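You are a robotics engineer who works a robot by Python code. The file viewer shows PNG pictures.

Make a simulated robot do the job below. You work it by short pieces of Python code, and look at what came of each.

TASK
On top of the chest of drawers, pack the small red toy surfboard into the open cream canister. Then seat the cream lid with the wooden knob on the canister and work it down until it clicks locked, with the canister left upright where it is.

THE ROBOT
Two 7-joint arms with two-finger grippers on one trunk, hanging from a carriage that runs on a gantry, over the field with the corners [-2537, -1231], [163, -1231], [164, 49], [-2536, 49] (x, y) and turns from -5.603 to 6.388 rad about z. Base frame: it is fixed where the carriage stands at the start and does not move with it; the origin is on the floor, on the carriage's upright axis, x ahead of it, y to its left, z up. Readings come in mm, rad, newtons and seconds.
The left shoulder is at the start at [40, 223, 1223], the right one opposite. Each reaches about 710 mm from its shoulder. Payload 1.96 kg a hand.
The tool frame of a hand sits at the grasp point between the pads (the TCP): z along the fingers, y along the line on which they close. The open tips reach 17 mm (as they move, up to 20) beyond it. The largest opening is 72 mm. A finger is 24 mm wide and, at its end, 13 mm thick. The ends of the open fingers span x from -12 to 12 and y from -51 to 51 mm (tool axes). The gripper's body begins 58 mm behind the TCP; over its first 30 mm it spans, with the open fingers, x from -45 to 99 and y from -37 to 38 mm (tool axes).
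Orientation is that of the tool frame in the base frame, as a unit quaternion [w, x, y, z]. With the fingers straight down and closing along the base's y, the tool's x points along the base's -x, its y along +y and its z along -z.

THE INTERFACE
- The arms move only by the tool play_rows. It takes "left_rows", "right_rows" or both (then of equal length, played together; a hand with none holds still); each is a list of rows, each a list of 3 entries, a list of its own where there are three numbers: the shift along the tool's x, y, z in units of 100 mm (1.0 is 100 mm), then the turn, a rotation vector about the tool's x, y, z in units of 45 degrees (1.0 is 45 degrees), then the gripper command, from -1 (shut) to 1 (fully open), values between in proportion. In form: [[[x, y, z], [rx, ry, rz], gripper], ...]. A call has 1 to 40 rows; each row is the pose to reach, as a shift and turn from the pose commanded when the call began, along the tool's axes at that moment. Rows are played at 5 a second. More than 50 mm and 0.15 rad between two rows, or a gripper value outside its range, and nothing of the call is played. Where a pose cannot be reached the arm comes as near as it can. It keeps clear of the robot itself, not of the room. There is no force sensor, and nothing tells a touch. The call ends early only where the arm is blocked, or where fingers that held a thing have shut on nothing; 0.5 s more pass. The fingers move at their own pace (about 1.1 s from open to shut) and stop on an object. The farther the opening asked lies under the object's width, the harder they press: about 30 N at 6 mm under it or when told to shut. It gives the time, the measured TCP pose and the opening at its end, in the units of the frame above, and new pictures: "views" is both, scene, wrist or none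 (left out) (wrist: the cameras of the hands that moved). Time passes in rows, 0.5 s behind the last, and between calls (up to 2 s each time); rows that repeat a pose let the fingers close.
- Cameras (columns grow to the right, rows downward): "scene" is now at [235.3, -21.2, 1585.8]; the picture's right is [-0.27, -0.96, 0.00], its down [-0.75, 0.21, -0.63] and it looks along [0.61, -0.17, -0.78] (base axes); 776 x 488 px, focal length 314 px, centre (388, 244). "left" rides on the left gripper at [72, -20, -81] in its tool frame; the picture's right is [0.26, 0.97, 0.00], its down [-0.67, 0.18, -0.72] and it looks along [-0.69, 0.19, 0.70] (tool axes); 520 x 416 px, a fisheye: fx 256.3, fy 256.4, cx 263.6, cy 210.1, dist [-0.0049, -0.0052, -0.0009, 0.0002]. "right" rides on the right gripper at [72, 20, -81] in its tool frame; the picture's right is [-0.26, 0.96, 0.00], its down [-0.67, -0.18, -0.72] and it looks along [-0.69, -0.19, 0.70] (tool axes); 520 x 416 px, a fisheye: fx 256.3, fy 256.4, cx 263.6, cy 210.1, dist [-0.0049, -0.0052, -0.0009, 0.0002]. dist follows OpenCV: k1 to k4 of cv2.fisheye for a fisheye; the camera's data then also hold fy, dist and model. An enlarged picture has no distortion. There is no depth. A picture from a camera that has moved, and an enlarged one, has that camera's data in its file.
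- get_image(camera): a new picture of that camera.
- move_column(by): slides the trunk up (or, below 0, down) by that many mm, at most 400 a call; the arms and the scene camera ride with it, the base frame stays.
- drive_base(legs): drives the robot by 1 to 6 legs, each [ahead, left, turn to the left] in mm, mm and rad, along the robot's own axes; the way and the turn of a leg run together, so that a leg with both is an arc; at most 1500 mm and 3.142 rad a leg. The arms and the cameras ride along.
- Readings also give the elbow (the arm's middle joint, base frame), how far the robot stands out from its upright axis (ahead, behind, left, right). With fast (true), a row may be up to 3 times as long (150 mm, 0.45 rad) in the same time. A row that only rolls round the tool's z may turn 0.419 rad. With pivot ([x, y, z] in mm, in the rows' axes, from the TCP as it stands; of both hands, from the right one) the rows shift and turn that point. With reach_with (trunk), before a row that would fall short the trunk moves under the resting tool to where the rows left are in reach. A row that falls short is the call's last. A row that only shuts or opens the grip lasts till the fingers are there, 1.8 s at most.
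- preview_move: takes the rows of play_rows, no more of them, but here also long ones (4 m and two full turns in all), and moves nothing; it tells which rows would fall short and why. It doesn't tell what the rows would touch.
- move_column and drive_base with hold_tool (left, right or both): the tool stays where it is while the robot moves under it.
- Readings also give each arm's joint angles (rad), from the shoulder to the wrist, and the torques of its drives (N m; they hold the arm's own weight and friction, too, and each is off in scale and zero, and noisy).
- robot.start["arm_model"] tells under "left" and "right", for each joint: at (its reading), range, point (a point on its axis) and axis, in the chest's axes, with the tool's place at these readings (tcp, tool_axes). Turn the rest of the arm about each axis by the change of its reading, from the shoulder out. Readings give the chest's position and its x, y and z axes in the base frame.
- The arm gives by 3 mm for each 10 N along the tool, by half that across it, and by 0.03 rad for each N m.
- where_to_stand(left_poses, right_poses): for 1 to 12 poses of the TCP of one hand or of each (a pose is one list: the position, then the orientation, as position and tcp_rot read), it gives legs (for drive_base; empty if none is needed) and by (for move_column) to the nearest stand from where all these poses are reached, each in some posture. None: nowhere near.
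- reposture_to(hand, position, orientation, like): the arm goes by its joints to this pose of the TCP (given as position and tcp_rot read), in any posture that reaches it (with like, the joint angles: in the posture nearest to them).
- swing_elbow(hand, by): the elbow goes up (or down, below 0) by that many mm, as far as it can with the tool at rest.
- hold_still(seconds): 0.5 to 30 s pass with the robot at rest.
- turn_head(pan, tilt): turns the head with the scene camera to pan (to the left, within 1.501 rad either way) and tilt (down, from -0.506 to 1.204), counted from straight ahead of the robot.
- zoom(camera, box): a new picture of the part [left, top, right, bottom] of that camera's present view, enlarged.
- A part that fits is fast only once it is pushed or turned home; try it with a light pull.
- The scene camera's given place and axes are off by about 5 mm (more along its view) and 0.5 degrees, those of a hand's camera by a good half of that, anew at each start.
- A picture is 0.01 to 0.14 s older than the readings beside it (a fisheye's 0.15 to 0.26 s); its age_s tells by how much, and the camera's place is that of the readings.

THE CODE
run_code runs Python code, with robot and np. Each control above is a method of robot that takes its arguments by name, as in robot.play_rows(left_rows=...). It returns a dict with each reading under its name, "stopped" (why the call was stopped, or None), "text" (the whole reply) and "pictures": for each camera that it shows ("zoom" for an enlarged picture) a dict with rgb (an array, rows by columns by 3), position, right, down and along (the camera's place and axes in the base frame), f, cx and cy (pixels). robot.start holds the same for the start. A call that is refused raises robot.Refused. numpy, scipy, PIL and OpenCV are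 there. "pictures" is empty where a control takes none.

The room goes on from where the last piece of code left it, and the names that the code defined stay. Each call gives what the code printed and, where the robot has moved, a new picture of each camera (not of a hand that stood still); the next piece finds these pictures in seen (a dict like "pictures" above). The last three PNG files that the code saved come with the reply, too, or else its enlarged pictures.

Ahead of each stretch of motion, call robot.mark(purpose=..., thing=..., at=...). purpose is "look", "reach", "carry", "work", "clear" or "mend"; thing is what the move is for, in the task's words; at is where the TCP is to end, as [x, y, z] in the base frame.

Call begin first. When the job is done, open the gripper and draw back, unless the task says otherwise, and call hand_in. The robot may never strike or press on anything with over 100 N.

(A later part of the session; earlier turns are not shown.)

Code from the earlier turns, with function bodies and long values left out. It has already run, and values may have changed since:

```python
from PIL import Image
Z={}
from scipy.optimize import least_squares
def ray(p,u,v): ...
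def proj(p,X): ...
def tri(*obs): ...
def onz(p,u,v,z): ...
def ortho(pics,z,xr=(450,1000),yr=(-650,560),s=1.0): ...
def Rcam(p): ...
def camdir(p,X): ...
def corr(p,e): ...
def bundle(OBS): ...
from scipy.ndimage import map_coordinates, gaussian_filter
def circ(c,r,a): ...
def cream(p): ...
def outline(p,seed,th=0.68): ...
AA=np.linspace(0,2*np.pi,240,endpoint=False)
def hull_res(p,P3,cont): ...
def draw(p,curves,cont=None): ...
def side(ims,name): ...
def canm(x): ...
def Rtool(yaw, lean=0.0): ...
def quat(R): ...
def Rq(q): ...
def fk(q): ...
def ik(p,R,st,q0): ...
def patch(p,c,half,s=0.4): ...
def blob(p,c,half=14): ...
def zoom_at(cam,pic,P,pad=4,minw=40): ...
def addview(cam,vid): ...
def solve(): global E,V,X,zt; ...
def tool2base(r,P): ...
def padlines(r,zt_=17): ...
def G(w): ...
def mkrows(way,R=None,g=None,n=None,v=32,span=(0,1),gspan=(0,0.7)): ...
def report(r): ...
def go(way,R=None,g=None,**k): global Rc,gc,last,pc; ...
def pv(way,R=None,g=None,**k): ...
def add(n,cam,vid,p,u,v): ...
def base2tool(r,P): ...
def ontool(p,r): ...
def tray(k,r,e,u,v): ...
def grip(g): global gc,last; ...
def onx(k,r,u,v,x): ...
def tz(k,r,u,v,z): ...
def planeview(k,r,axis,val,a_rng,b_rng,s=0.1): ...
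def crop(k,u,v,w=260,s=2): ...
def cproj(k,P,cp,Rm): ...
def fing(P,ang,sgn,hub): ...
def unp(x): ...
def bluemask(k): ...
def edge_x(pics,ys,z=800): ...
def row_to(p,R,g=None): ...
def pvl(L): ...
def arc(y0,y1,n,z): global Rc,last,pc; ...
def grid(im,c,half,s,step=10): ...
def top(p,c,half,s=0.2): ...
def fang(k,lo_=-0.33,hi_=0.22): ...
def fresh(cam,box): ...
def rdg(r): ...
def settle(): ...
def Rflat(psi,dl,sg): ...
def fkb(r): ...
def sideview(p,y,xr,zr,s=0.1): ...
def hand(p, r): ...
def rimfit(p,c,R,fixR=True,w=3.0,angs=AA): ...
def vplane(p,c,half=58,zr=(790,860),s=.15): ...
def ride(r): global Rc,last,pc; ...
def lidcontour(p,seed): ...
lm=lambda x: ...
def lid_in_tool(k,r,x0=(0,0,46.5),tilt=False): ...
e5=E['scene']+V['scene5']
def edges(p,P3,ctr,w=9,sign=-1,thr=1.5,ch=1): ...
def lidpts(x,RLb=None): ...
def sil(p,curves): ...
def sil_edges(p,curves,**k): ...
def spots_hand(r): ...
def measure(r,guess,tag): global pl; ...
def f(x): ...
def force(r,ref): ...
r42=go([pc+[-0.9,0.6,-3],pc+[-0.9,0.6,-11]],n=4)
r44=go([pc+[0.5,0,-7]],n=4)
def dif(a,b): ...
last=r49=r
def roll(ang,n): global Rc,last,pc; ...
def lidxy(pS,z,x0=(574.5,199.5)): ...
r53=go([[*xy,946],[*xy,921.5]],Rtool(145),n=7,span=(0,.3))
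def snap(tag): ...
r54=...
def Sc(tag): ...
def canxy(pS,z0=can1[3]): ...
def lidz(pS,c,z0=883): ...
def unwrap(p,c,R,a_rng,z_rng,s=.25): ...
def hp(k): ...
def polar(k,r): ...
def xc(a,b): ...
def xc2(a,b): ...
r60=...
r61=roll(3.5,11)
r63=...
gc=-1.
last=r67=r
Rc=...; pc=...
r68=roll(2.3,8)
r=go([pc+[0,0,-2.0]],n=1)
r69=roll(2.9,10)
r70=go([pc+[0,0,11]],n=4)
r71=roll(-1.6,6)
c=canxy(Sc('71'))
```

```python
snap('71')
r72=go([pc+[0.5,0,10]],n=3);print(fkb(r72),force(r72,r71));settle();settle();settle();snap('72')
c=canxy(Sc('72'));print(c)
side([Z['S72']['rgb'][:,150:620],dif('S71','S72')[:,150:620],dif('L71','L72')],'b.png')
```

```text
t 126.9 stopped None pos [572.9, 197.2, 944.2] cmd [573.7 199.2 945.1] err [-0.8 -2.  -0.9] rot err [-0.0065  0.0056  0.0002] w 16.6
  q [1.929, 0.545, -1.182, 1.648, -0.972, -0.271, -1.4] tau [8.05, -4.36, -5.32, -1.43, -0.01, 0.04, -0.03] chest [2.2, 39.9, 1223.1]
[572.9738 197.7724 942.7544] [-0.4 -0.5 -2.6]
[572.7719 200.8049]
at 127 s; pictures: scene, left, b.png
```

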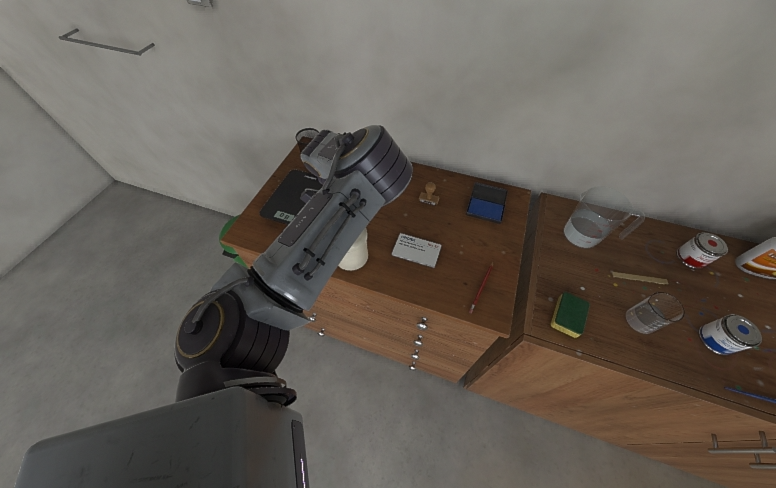

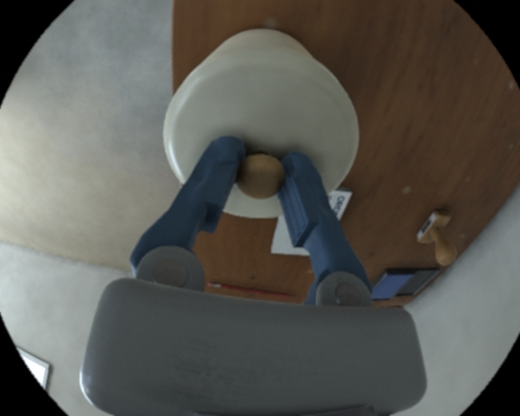

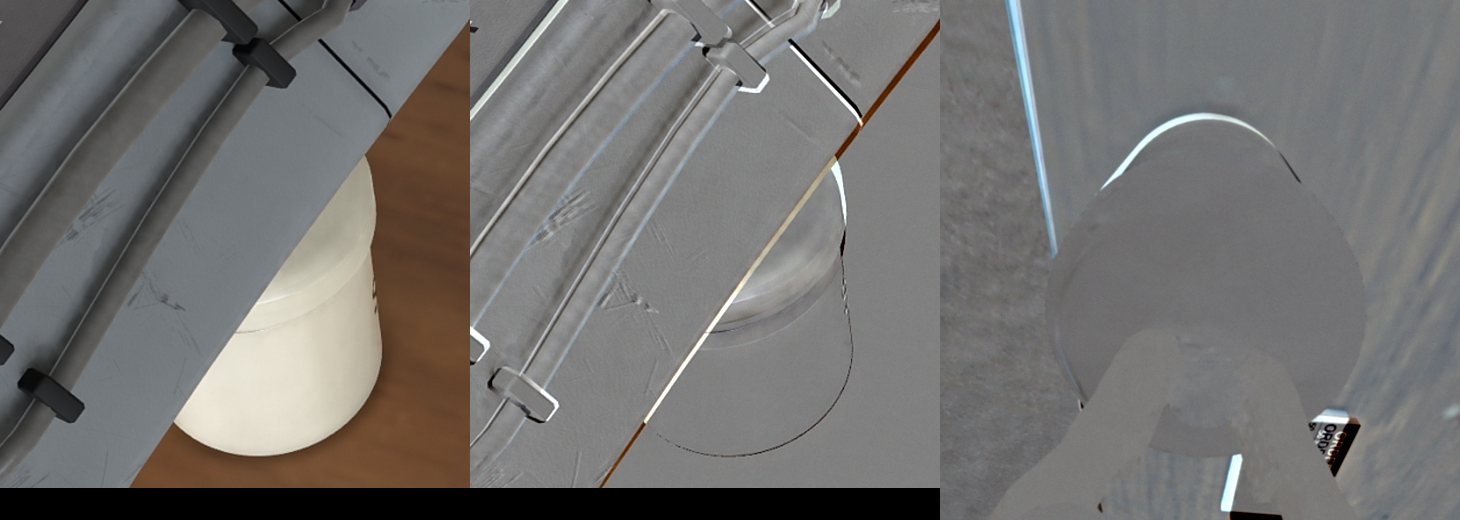

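```python
I0={'left_position':[0,0,0],'left_tcp_rot':[1,0,0,0]}
def can_in_tool(k):
    p=hand(Z[k],I0);g=gaussian_filter(p['rgb'][...,2].astype(float),.8);pts=[]
    for a_ in np.radians(np.arange(-52,52.1,1.)):
        d=np.array([np.sin(a_),-np.cos(a_)]);t=np.arange(75,112,.1);q=np.array([267,215.])
        v=map_coordinates(g,[q[1]+t*d[1],q[0]+t*d[0]],order=1);gr=-np.gradient(gaussian_filter(v,6));pts.append(q+d*t[gr.argmax()])
    pts=np.array(pts)
    s=least_squares(lambda x:hull_res(p,circ(x,48,AA),pts)-.5,[0,0,125.],loss='soft_l1',f_scale=.3)
    return s.x.round(1),round(float(np.std(s.fun)),2)
for k in['L42','L43','L44','L45','L46','L48','L49','L50','L53','L54','L55','L57','L58','L60','L61','L65','L66','L67','L68','L69a','L69','L70','L71','L72']: print(k,can_in_tool(k))
side([np.clip(Z[k]['rgb'][60:220,150:390]*2.0,0,255).astype(np.uint8).repeat(2,0).repeat(2,1) for k in('L61','L69','L70')],'a.png')
```

```text
L42 (array([ -0.2,   0.3, 132.1]), 0.06)
L43 (array([  0.2,   0.2, 122.6]), 0.07)
L44 (array([  0.1,   0.1, 122.5]), 0.06)
L45 (array([  0.3,   0.7, 124.7]), 0.06)
L46 (array([  0.9,   1.1, 135.2]), 0.06)
L48 (array([  0.8,   2.9, 142.3]), 0.06)
L49 (array([  0.6,   0.2, 122.1]), 0.07)
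L50 (array([  1.2,  -0.5, 132. ]), 0.06)
L53 (array([  0.1,   0.8, 123.4]), 4.36)
L54 (array([  0.4,   0.4, 122.5]), 0.05)
L55 (array([ -0. ,   1. , 131.5]), 0.06)
L57 (array([  0.1,   0.6, 123.2]), 4.44)
L58 (array([  1.3,  -0.7, 144.7]), 3.27)
L60 (array([ -0.4,  -0.1, 123.6]), 0.05)
L61 (array([  0.4,   0.7, 124.2]), 3.32)
L65 (array([ -0.4,   0.6, 125.4]), 3.74)
L66 (array([  0.3,  -0.2, 122.9]), 2.12)
L67 (array([  0.5,   0.4, 122. ]), 1.88)
L68 (array([ -1.5,  -0.4, 122.5]), 0.05)
L69a (array([ -1.6,  -0. , 122.8]), 0.06)
L69 (array([  1.3,   0.6, 122.2]), 0.05)
L70 (array([  1.1,   0. , 128.8]), 0.05)
L71 (array([  0.4,   1.3, 129.5]), 0.07)
L72 (array([  1.1,  -0.6, 138.3]), 0.1)
at 127 s; pictures: a.png
```

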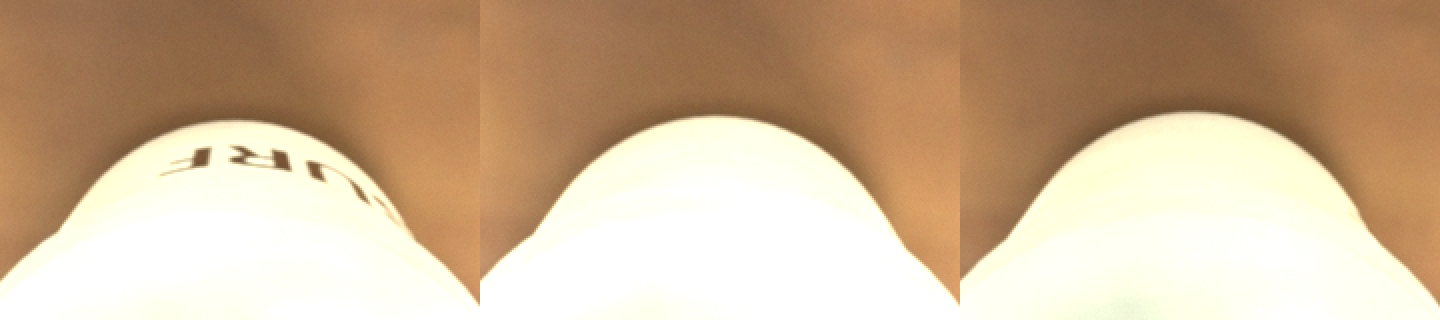

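```python
def tilt(r):
    z=Rq(r['left_tcp_rot'])[:,2];z2=np.array(r['chest axes']).T@fk(np.array(r['left_joint angles']))[1][:,2];return z[:2].round(4),z2[:2].round(4)
for n_,r_ in[(42,r42),(44,r44),(49,r49),(53,r53),(54,r54),(60,r60),(63,r63),(68,r68),(69,r69),(71,r71),(72,r72)]: print(n_,tilt(r_))
print('Rc z',Rc[:,2])
def yaw_of(R): return np.degrees(np.arctan2(-R[1,0],-R[0,0]))
Rc=Rq(r72['left_tcp_rot']);y_=yaw_of(Rc);print(y_,last['text'].split('\n')[13])
robot.mark(purpose='work',thing='cream lid with the wooden knob',at=[572,200,926])
r73=go([[572.5,200,962]],Rtool(y_),n=3)
r74=roll(-np.radians(160-y_),13)
r75=go([[572.5,200.3,945.5]],n=3);print(fkb(r75),tilt(r75));settle();settle();settle();snap('75')
zl=882.8+fkb(r75)[2]-926
print(canxy(Sc('75')),[(round(z,1),lidxy(Sc('75'),z,(572.5,200))) for z in(zl-1,zl,zl+1)],can_in_tool('L75'))
side([Z['S75']['rgb'][:,150:620],Z['L75']['rgb']],'b.png')
```

```text
42 (array([0., 0.]), array([ 0.0023, -0.0025]))
44 (array([ 0.0028, -0.0028]), array([ 0.0008, -0.0017]))
49 (array([ 0.0042, -0.0042]), array([ 0.0038, -0.0027]))
53 (array([0.0012, 0.0038]), array([0.0017, 0.0046]))
54 (array([0.0058, 0.0016]), array([0.0035, 0.0036]))
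60 (array([0.006 , 0.0004]), array([ 0.0063, -0.0002]))
63 (array([-0.0018,  0.0008]), array([-0.0032,  0.0011]))
68 (array([-0.0055,  0.0032]), array([-0.0021,  0.0013]))
69 (array([-0.0058,  0.0025]), array([-0.0063,  0.0027]))
71 (array([-0.0067,  0.0048]), array([-0.0078,  0.0051]))
72 (array([-0.0069,  0.0019]), array([-0.009 ,  0.0025]))
Rc z [-0.0013  0.0084 -1.    ]
-98.43704820198661 left joints allow a turn about the tool's z of: [1.745, -5.061]
t 127.9 stopped None pos [572.1, 197.8, 959.5] cmd [572.5 200.  962. ] err [-0.4 -2.2 -2.5] rot err [ 0.0056 -0.0004 -0.0028] w 16.6
  q [1.967, 0.515, -1.232, 1.684, -0.991, -0.286, -1.414] tau [8.21, -3.85, -5.57, -2.0, -0.07, -0.03, 0.04] chest [2.2, 39.9, 1223.1]
t 131.1 stopped None pos [572.5, 197.9, 959.5] cmd [572.5 200.  962. ] err [ 0.  -2.1 -2.5] rot err [ 0.002  -0.0003 -0.0026] w 16.6
  q [2.747, 0.841, -0.897, 1.768, 0.147, -0.466, 2.545] tau [4.87, -10.88, 0.73, -3.48, 0.08, -0.03, 0.05] chest [2.2, 39.9, 1223.1]
t 132.0 stopped None pos [571.3, 199.8, 944.8] cmd [572.5 200.3 945.5] err [-1.2 -0.5 -0.7] rot err [ 0.      0.     -0.0049] w 16.6
  q [2.71, 0.885, -0.873, 1.749, 0.148, -0.436, 2.538] tau [5.22, -10.89, 0.51, -3.12, -0.07, 0.13, 0.0] chest [2.2, 39.9, 1223.1]
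[571.6988 200.2057 943.5806] (array([ 0., -0.]), array([0.0002, 0.0026]))
[572.7318 200.7874] [(np.float64(899.4), (array([573.99, 200.22]), np.float64(12.3), 126)), (np.float64(900.4), (array([573.36, 199.82]), np.float64(16.3), 127)), (np.float64(901.4), (array([572.75, 199.45]), np.float64(22.4), 127))] (array([ -0.1,  -1.2, 143.6]), 1.7)
at 132 s; pictures: scene, left, b.png
```

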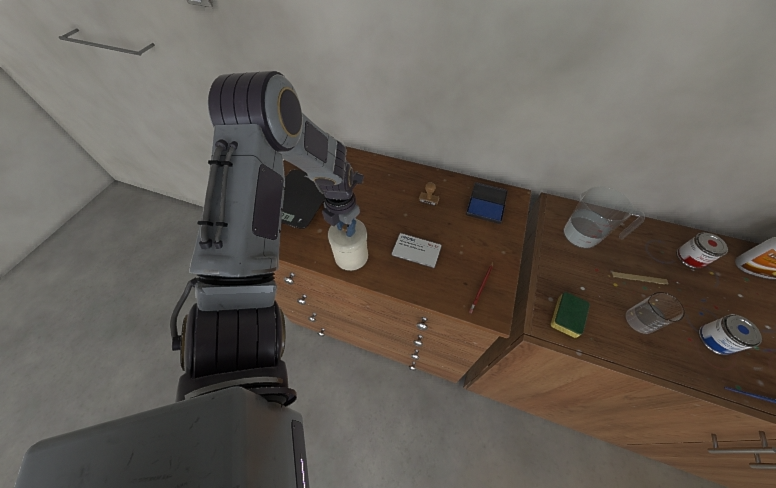

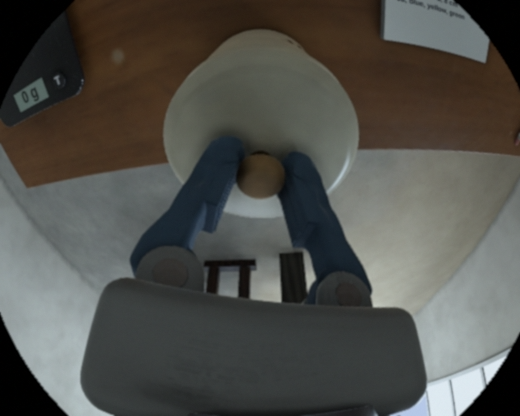

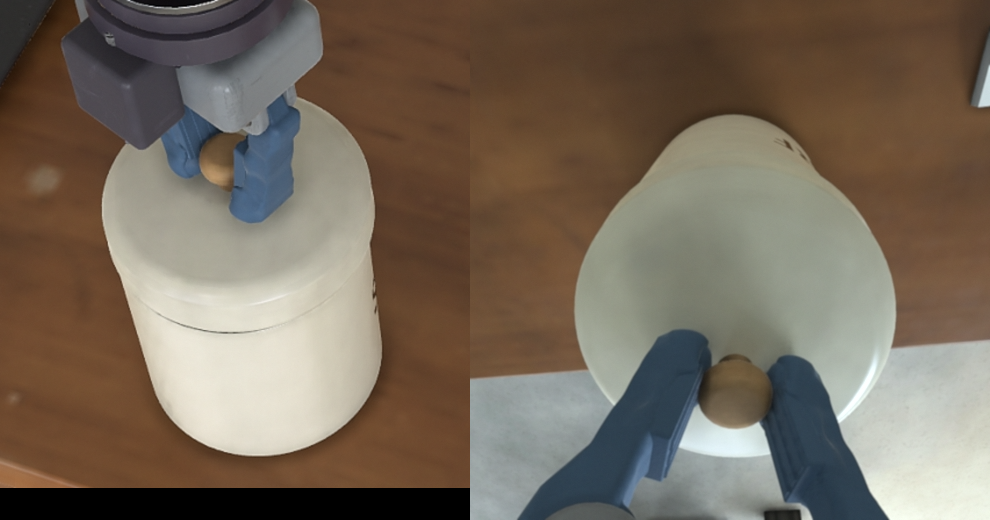

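```python
xy=pc[:2]+[-0.8,1.0]
r76=go([[*xy,943],[*xy,920.5]],n=6);print(fkb(r76),force(r76,r75))
if not r76['stopped'] and fkb(r76)[2]<928:
    r77=robot.move_column(by=-5);last=r77;pc=pc+[0,0,r77['trunk travel left (down, up)'][0]*-1+r76['trunk travel left (down, up)'][0]];report(r77);print(fkb(r77),force(r77,r75),r77['trunk travel left (down, up)'])
    settle();snap('77');c=canxy(Sc('77'));print(c,lidz(Sc('77'),c))
```

```text
t 133.5 stopped None pos [571.5, 199.8, 925.6] cmd [571.7 201.3 920.5] err [-0.2 -1.5  5.1] rot err [ 0.0003  0.002  -0.0049] w 16.6
  q [2.658, 0.941, -0.829, 1.717, 0.155, -0.408, 2.529] tau [2.73, -5.32, 0.36, -2.54, -0.27, 1.2, 0.0] chest [2.7, 40.2, 1223.6]
[571.7817 200.4214 925.2561] [-6.4 -0.1 23.8]
t 134.4 stopped the arm was blocked; the commanded pose is now the measured one pos [571.5, 199.7, 925.7] cmd [571.7 201.3 917.5] err [-0.2 -1.6  8.2] rot err [ 0.      0.     -0.0049] w 16.6
  q [2.66, 0.911, -0.85, 1.73, 0.127, -0.419, 2.545] tau [4.9, -9.97, 0.87, -2.35, -0.14, -0.02, -0.01] chest [1.7, 39.9, 1219.0]
[570.7407 200.1595 927.2868] [0.8 1.  2.6] [-543.0, 297.0]
[575.2413 202.3219] [883.91   0.05]
at 134 s; pictures: scene, right, left, 802_zoom.png, 803_zoom.png
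```

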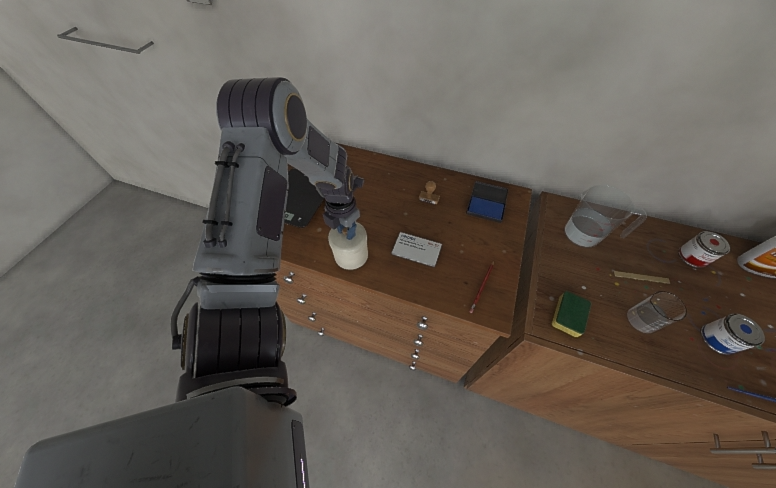

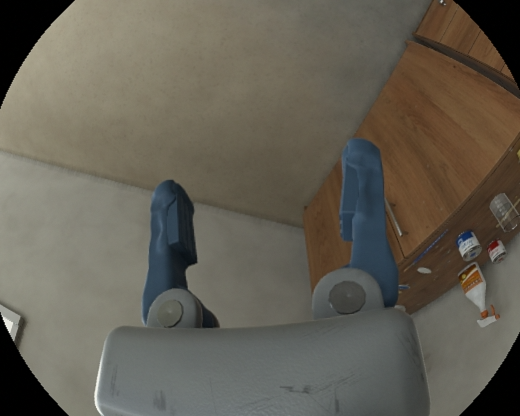

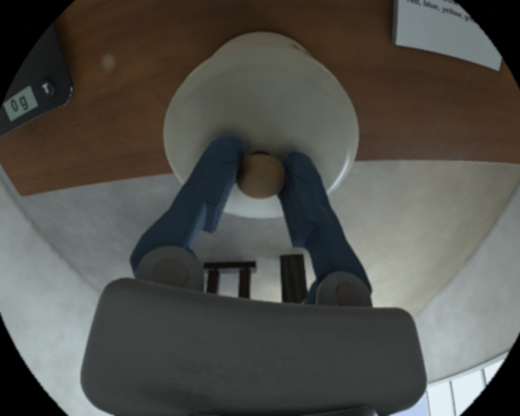

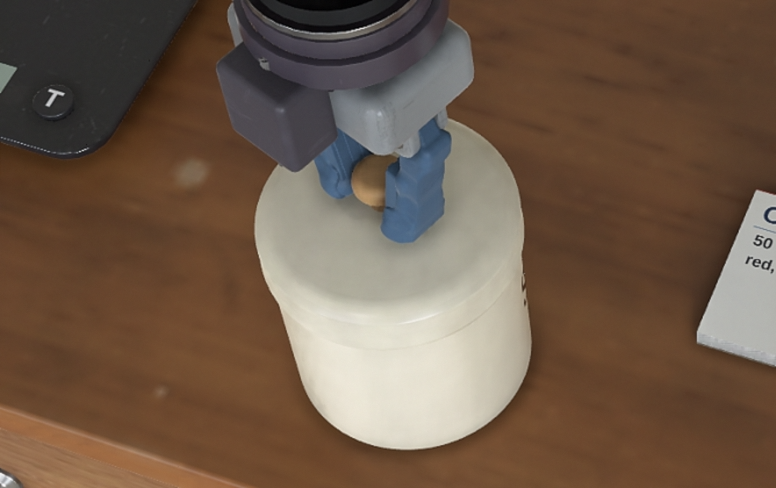

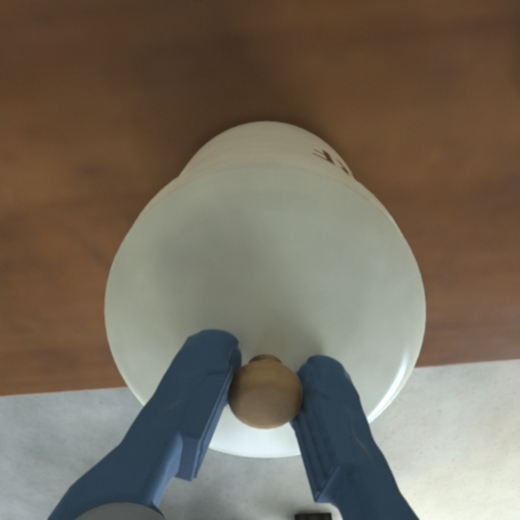

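```python
pc=np.array(r77['left_position'],float);Rc=Rq(r77['left_tcp_rot'])
def Sc(tag):
    S=dict(Z['S'+tag]);S.update({k:Z['S40'][k] for k in('position','right','down','along')});S['position']=S['position']+[0,0,-3.5];return corr(S,e5)
r78=go([pc+[0,0,-2.0]],n=1);print(fkb(r78),force(r78,r75))
r79=roll(2.5,9);print(fkb(r79),force(r79,r42));settle();settle();snap('79')
c=canxy(Sc('79'));print(c,lidz(Sc('79'),c),can_in_tool('L79'))
side([Z['S79']['rgb'][:,150:620],Z['L79']['rgb']],'b.png');Image.fromarray(unwrap(Sc('79'),c,48,(-240,-40),(805,885))).save('a.png')
```

```text
t 134.9 stopped None pos [571.5, 199.7, 925.7] cmd [571.5 199.7 923.7] err [0. 0. 2.] rot err [0. 0. 0.] w 16.6
  q [2.658, 0.915, -0.848, 1.73, 0.129, -0.417, 2.545] tau [4.28, -8.76, 0.66, -2.06, -0.12, -0.09, 0.01] chest [1.7, 40.3, 1218.4]
[569.9125 200.8807 925.4308] [0.4 0.7 6.8]
t 137.1 stopped None pos [570.6, 200.5, 925.6] cmd [571.5 199.7 923.7] err [-0.9  0.8  1.9] rot err [ 0.002   0.0003 -0.0027] w 16.6
  q [2.217, 0.688, -0.991, 1.707, -0.513, -0.367, 0.368] tau [5.74, -6.16, -2.44, -1.8, -0.28, -0.42, -0.1] chest [1.6, 40.3, 1218.4]
[570.4878 200.7092 925.0862] [2.5 0.2 1.7]
[572.1599 200.4901] [881.22   0.76] (array([ -1. ,  -0.2, 122. ]), 0.05)
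at 137 s; pictures: scene, left, b.png, a.png
```

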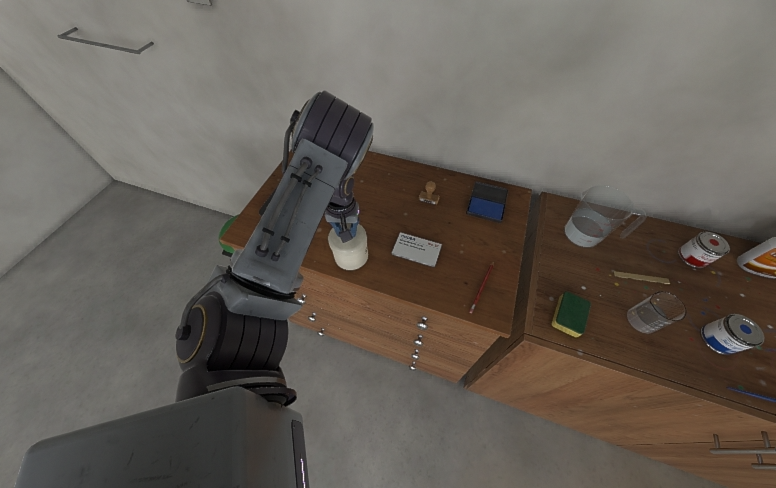

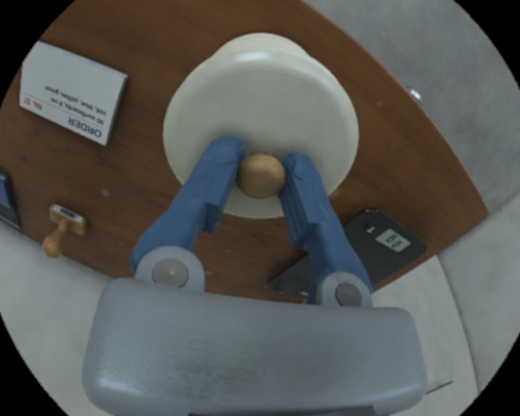

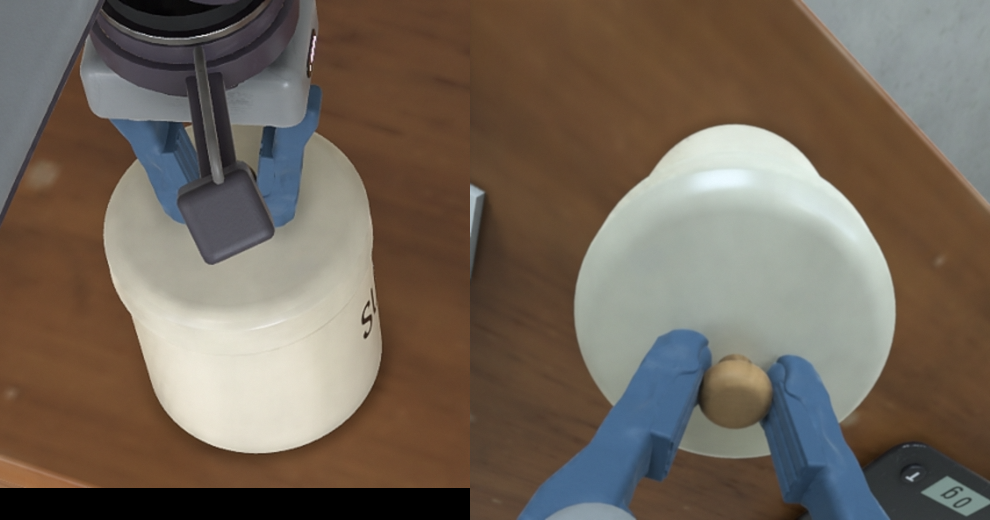

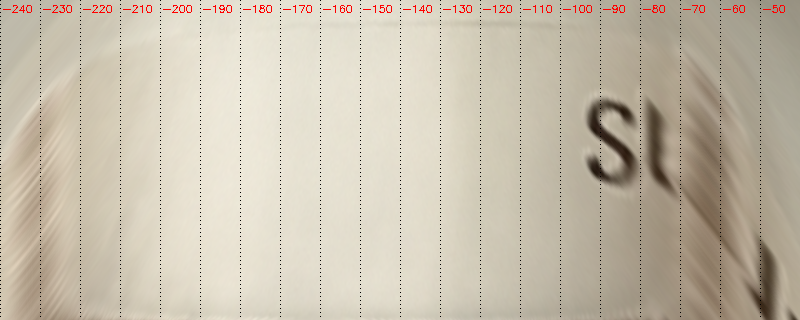

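```python
print(last['text'].split('\n')[13])
r80=roll(3.6,11)
if r80:
    print(fkb(r80),force(r80,r61));settle();settle();settle();snap('80');print(can_in_tool('L80'))
    side([Z['L77']['rgb'],Z['L80']['rgb']],'b.png')
```

```text
left joints allow a turn about the tool's z of: [3.84, -3.142]
t 139.8 stopped None pos [570.7, 200.4, 925.8] cmd [571.5 199.7 923.7] err [-0.8  0.7  2.1] rot err [0.0042 0.0017 0.0005] w 16.6
  q [1.642, 0.497, -1.292, 1.573, -1.257, -0.066, -2.852] tau [6.51, -1.03, -4.5, -0.11, -0.02, 0.05, -0.16] chest [2.2, 40.6, 1221.0]
[570.7162 201.1433 925.8788] [0.8 1.2 3.1]
(array([ -0.4,  -0. , 122.3]), 0.06)
at 140 s; pictures: scene, left, b.png
```

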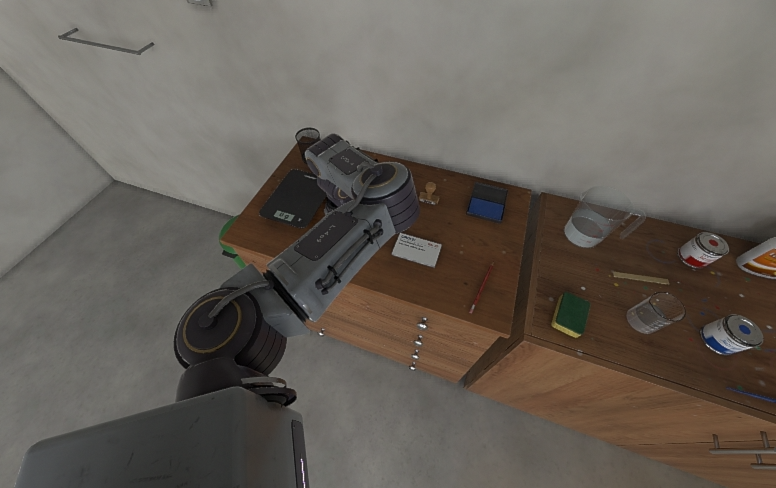

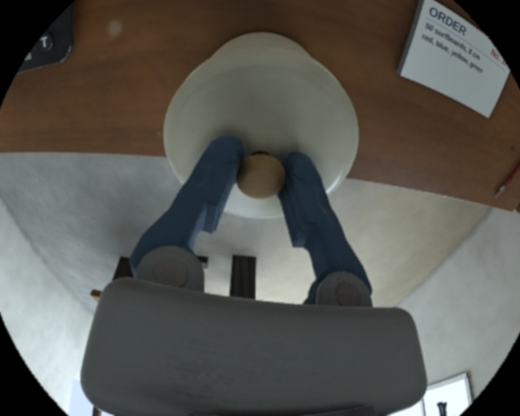

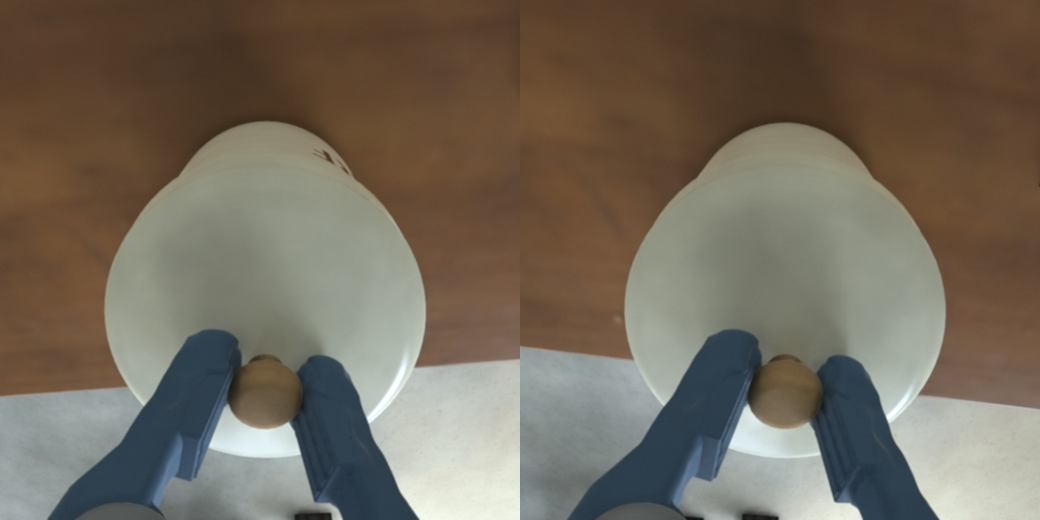

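```python
def rewind(tag,ang=6.0):
    global pc,Rc,gc,last
    tgt=np.array([pc[0],pc[1],931.])
    r=robot.play_rows(left_rows=[row_to(pc,Rc,G(33)),row_to(tgt,Rc,G(33))]);pc=tgt;gc=G(33);last=r;report(r)
    if r['stopped']: pc=np.array(r['left_position'],float);Rc=Rq(r['left_tcp_rot']);return
    r=roll(-ang,16);settle();settle();snap(tag)
    c=canxy(Sc(tag));print(c,lidz(Sc(tag),c),'lid in tool',lid_in_tool('L'+tag,r,(0,0,52))[:2] if False else '')
    side([Z['S'+tag]['rgb'][:,150:620],Z['L'+tag]['rgb']],'b.png');Image.fromarray(unwrap(Sc(tag),c,48,(-240,-40),(805,885))).save('a.png')
rewind('81')
```

```text
t 141.4 stopped None pos [570.3, 199.2, 930.0] cmd [571.5 199.7 931. ] err [-1.2 -0.5 -1. ] rot err [-0.001   0.0121 -0.0035] w 32.4
  q [1.655, 0.497, -1.306, 1.573, -1.271, -0.082, -2.855] tau [8.52, -1.22, -6.16, -0.24, -0.03, -0.01, 0.05] chest [1.7, 40.4, 1220.8]
t 145.2 stopped None pos [570.1, 198.9, 930.7] cmd [571.5 199.7 931. ] err [-1.4 -0.8 -0.3] rot err [-0.0015  0.0024  0.0019] w 32.4
  q [2.693, 0.92, -0.848, 1.731, 0.164, -0.424, 2.429] tau [5.7, -10.66, 0.48, -2.68, -0.01, 0.13, 0.04] chest [2.1, 39.9, 1219.9]
[572.8458 201.1112] [881.84   0.09] lid in tool
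at 145 s; pictures: scene, left, b.png, a.png
```

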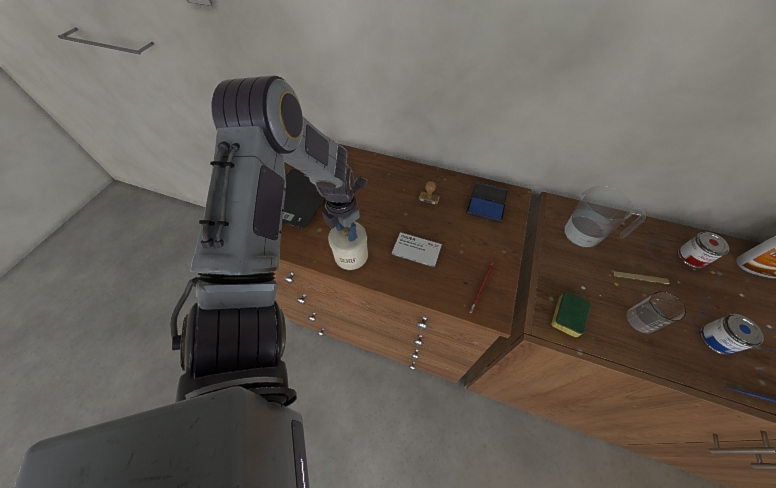

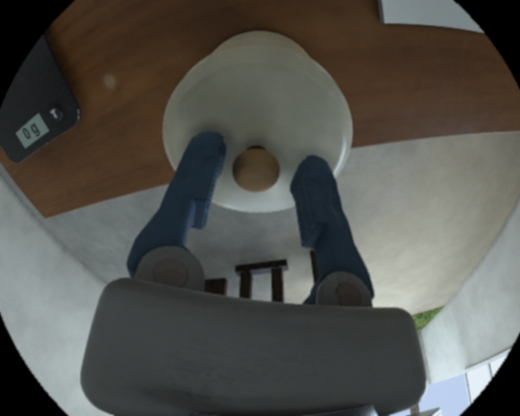

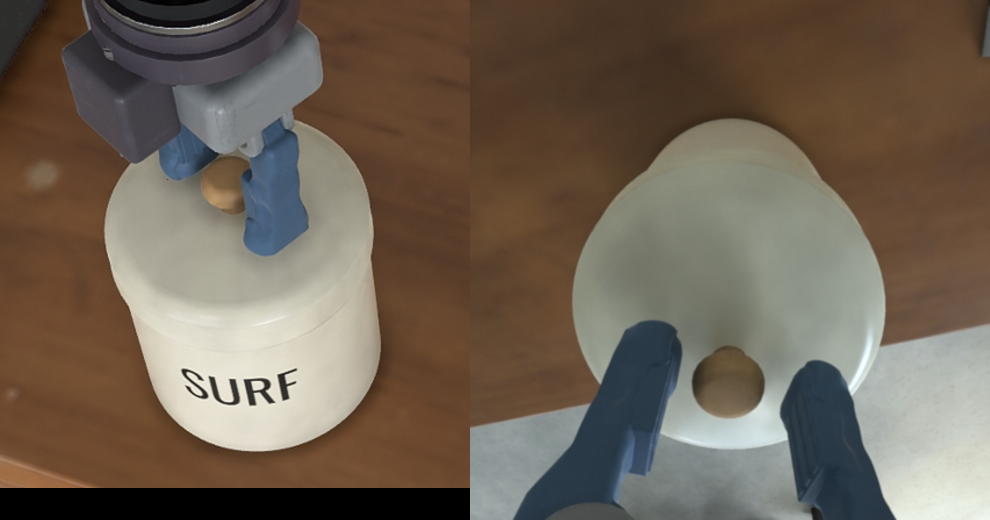

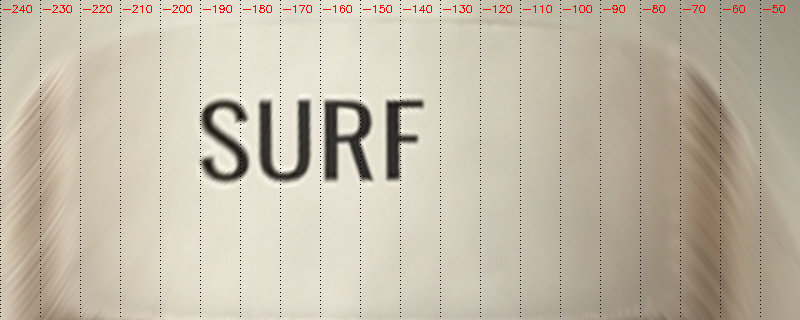

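```python
for t in('77','81'):
    c=canxy(Sc(t));print(t,c,lidz(Sc(t),c))
def regrip(tag,z):
    global pc,Rc,gc,last
    cb=can_in_tool('L'+tag)[0];off=Rc@np.array([cb[0]-0.2,cb[1]-0.3,0]);print('offset',off)
    tgt=np.array([pc[0]+off[0],pc[1]+off[1],z])
    r=robot.play_rows(left_rows=[row_to(tgt,Rc),row_to(tgt,Rc),row_to(tgt,Rc,-1)]);pc=tgt;gc=-1.;last=r;report(r)
    if r['stopped']: pc=np.array(r['left_position'],float);Rc=Rq(r['left_tcp_rot']);r=grip(-1.)
    return r
r82=regrip('81',925.7);print(fkb(r82),force(r82,r75))
r83=roll(1.5,6);print(fkb(r83),force(r83,r42));settle();settle();snap('83')
c=canxy(Sc('83'));print(c,lidz(Sc('83'),c),can_in_tool('L83'))
side([Z['S83']['rgb'][:,150:620],Z['L83']['rgb']],'b.png');Image.fromarray(unwrap(Sc('83'),c,48,(-240,-40),(805,885))).save('a.png')
```

```text
77 [573.6186 201.2406] [882.61   0.05]
81 [572.8458 201.1112] [881.84   0.09]
offset [0.6513 2.0189 0.    ]
t 146.7 stopped None pos [570.8, 200.7, 926.0] cmd [572.2 201.7 925.7] err [-1.4 -1.   0.3] rot err [ 0.0005  0.0019 -0.0001] w 17.3
  q [2.683, 0.932, -0.843, 1.724, 0.164, -0.415, 2.424] tau [4.4, -9.6, 0.77, -2.98, -0.12, 0.19, 0.0] chest [2.2, 40.0, 1219.9]
[571.6179 201.0098 926.4295] [-1.4  0.3  5.6]
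t 148.4 stopped None pos [570.8, 202.8, 926.3] cmd [572.2 201.7 925.7] err [-1.4  1.1  0.6] rot err [0.0017 0.0011 0.0034] w 17.3
  q [2.412, 0.787, -0.916, 1.723, -0.223, -0.408, 1.124] tau [5.03, -8.43, -1.3, -1.9, -0.07, 0.03, -0.14] chest [2.4, 39.9, 1219.9]
[571.4205 202.275  925.9706] [ 2.2  1.8 -1.6]
[571.5631 201.9982] [881.8    0.07] (array([ -0. ,  -0. , 123.6]), 0.06)
at 148 s; pictures: scene, left, b.png, a.png
```

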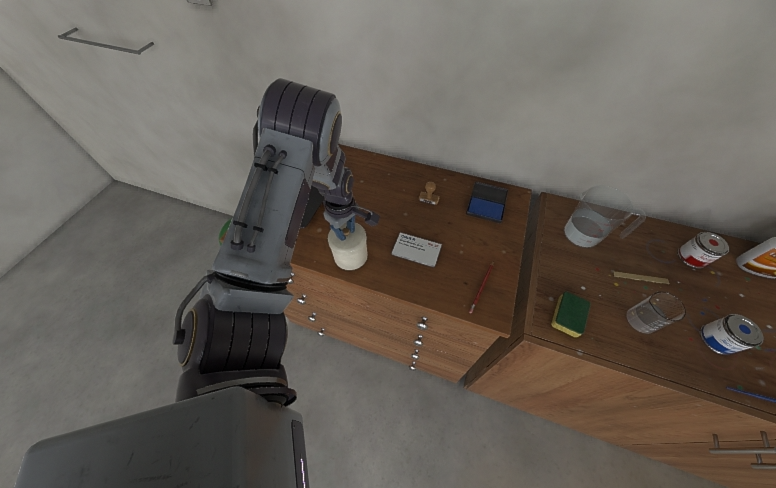

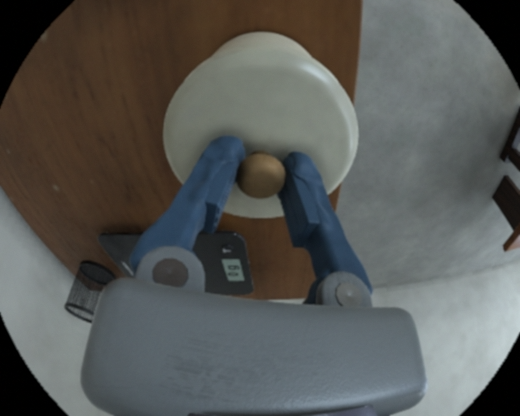

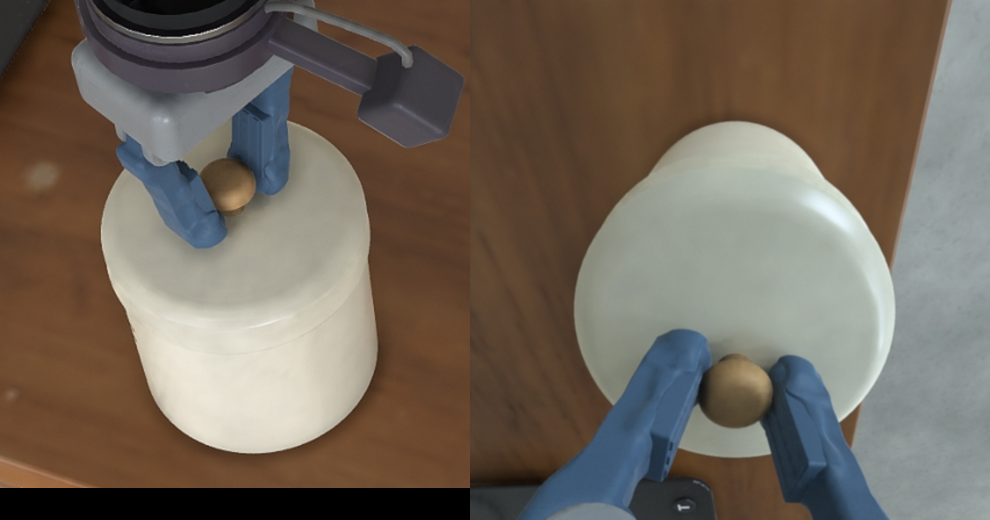

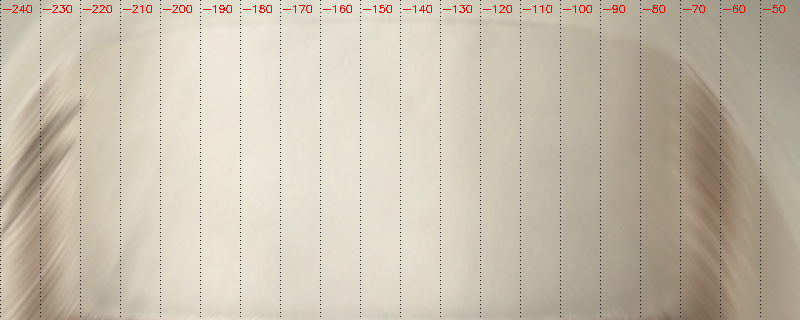

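```python
settle();snap('p0');print(can_in_tool('Lp0'));rp0=last
robot.mark(purpose='work',thing='cream lid with the wooden knob',at=[float(pc[0]),float(pc[1]),934.])
rp1=go([np.array([pc[0],pc[1],934.])],n=5)
settle();settle();snap('p1');print(can_in_tool('Lp1'));print(force(rp1,rp0))
side([Z['Sp0']['rgb'],Z['Sp1']['rgb']],'a.png');side([Z['Lp0']['rgb'],Z['Lp1']['rgb']],'b.png')
```

```text
(array([ -0. ,  -0. , 123.6]), 0.06)
t 149.6 stopped None pos [571.7, 202.5, 933.3] cmd [572.2 201.7 934. ] err [-0.5  0.8 -0.7] rot err [0.0005 0.01   0.0006] w 17.3
  q [2.431, 0.777, -0.935, 1.721, -0.232, -0.436, 1.122] tau [6.63, -9.28, -1.77, -3.48, -0.02, 0.05, 0.03] chest [2.0, 39.9, 1219.9]
(array([ -0.2,  -0.3, 129.1]), 0.05)
[-2.1 -0.3 -3.9]
at 150 s; pictures: scene, left, a.png, b.png
```

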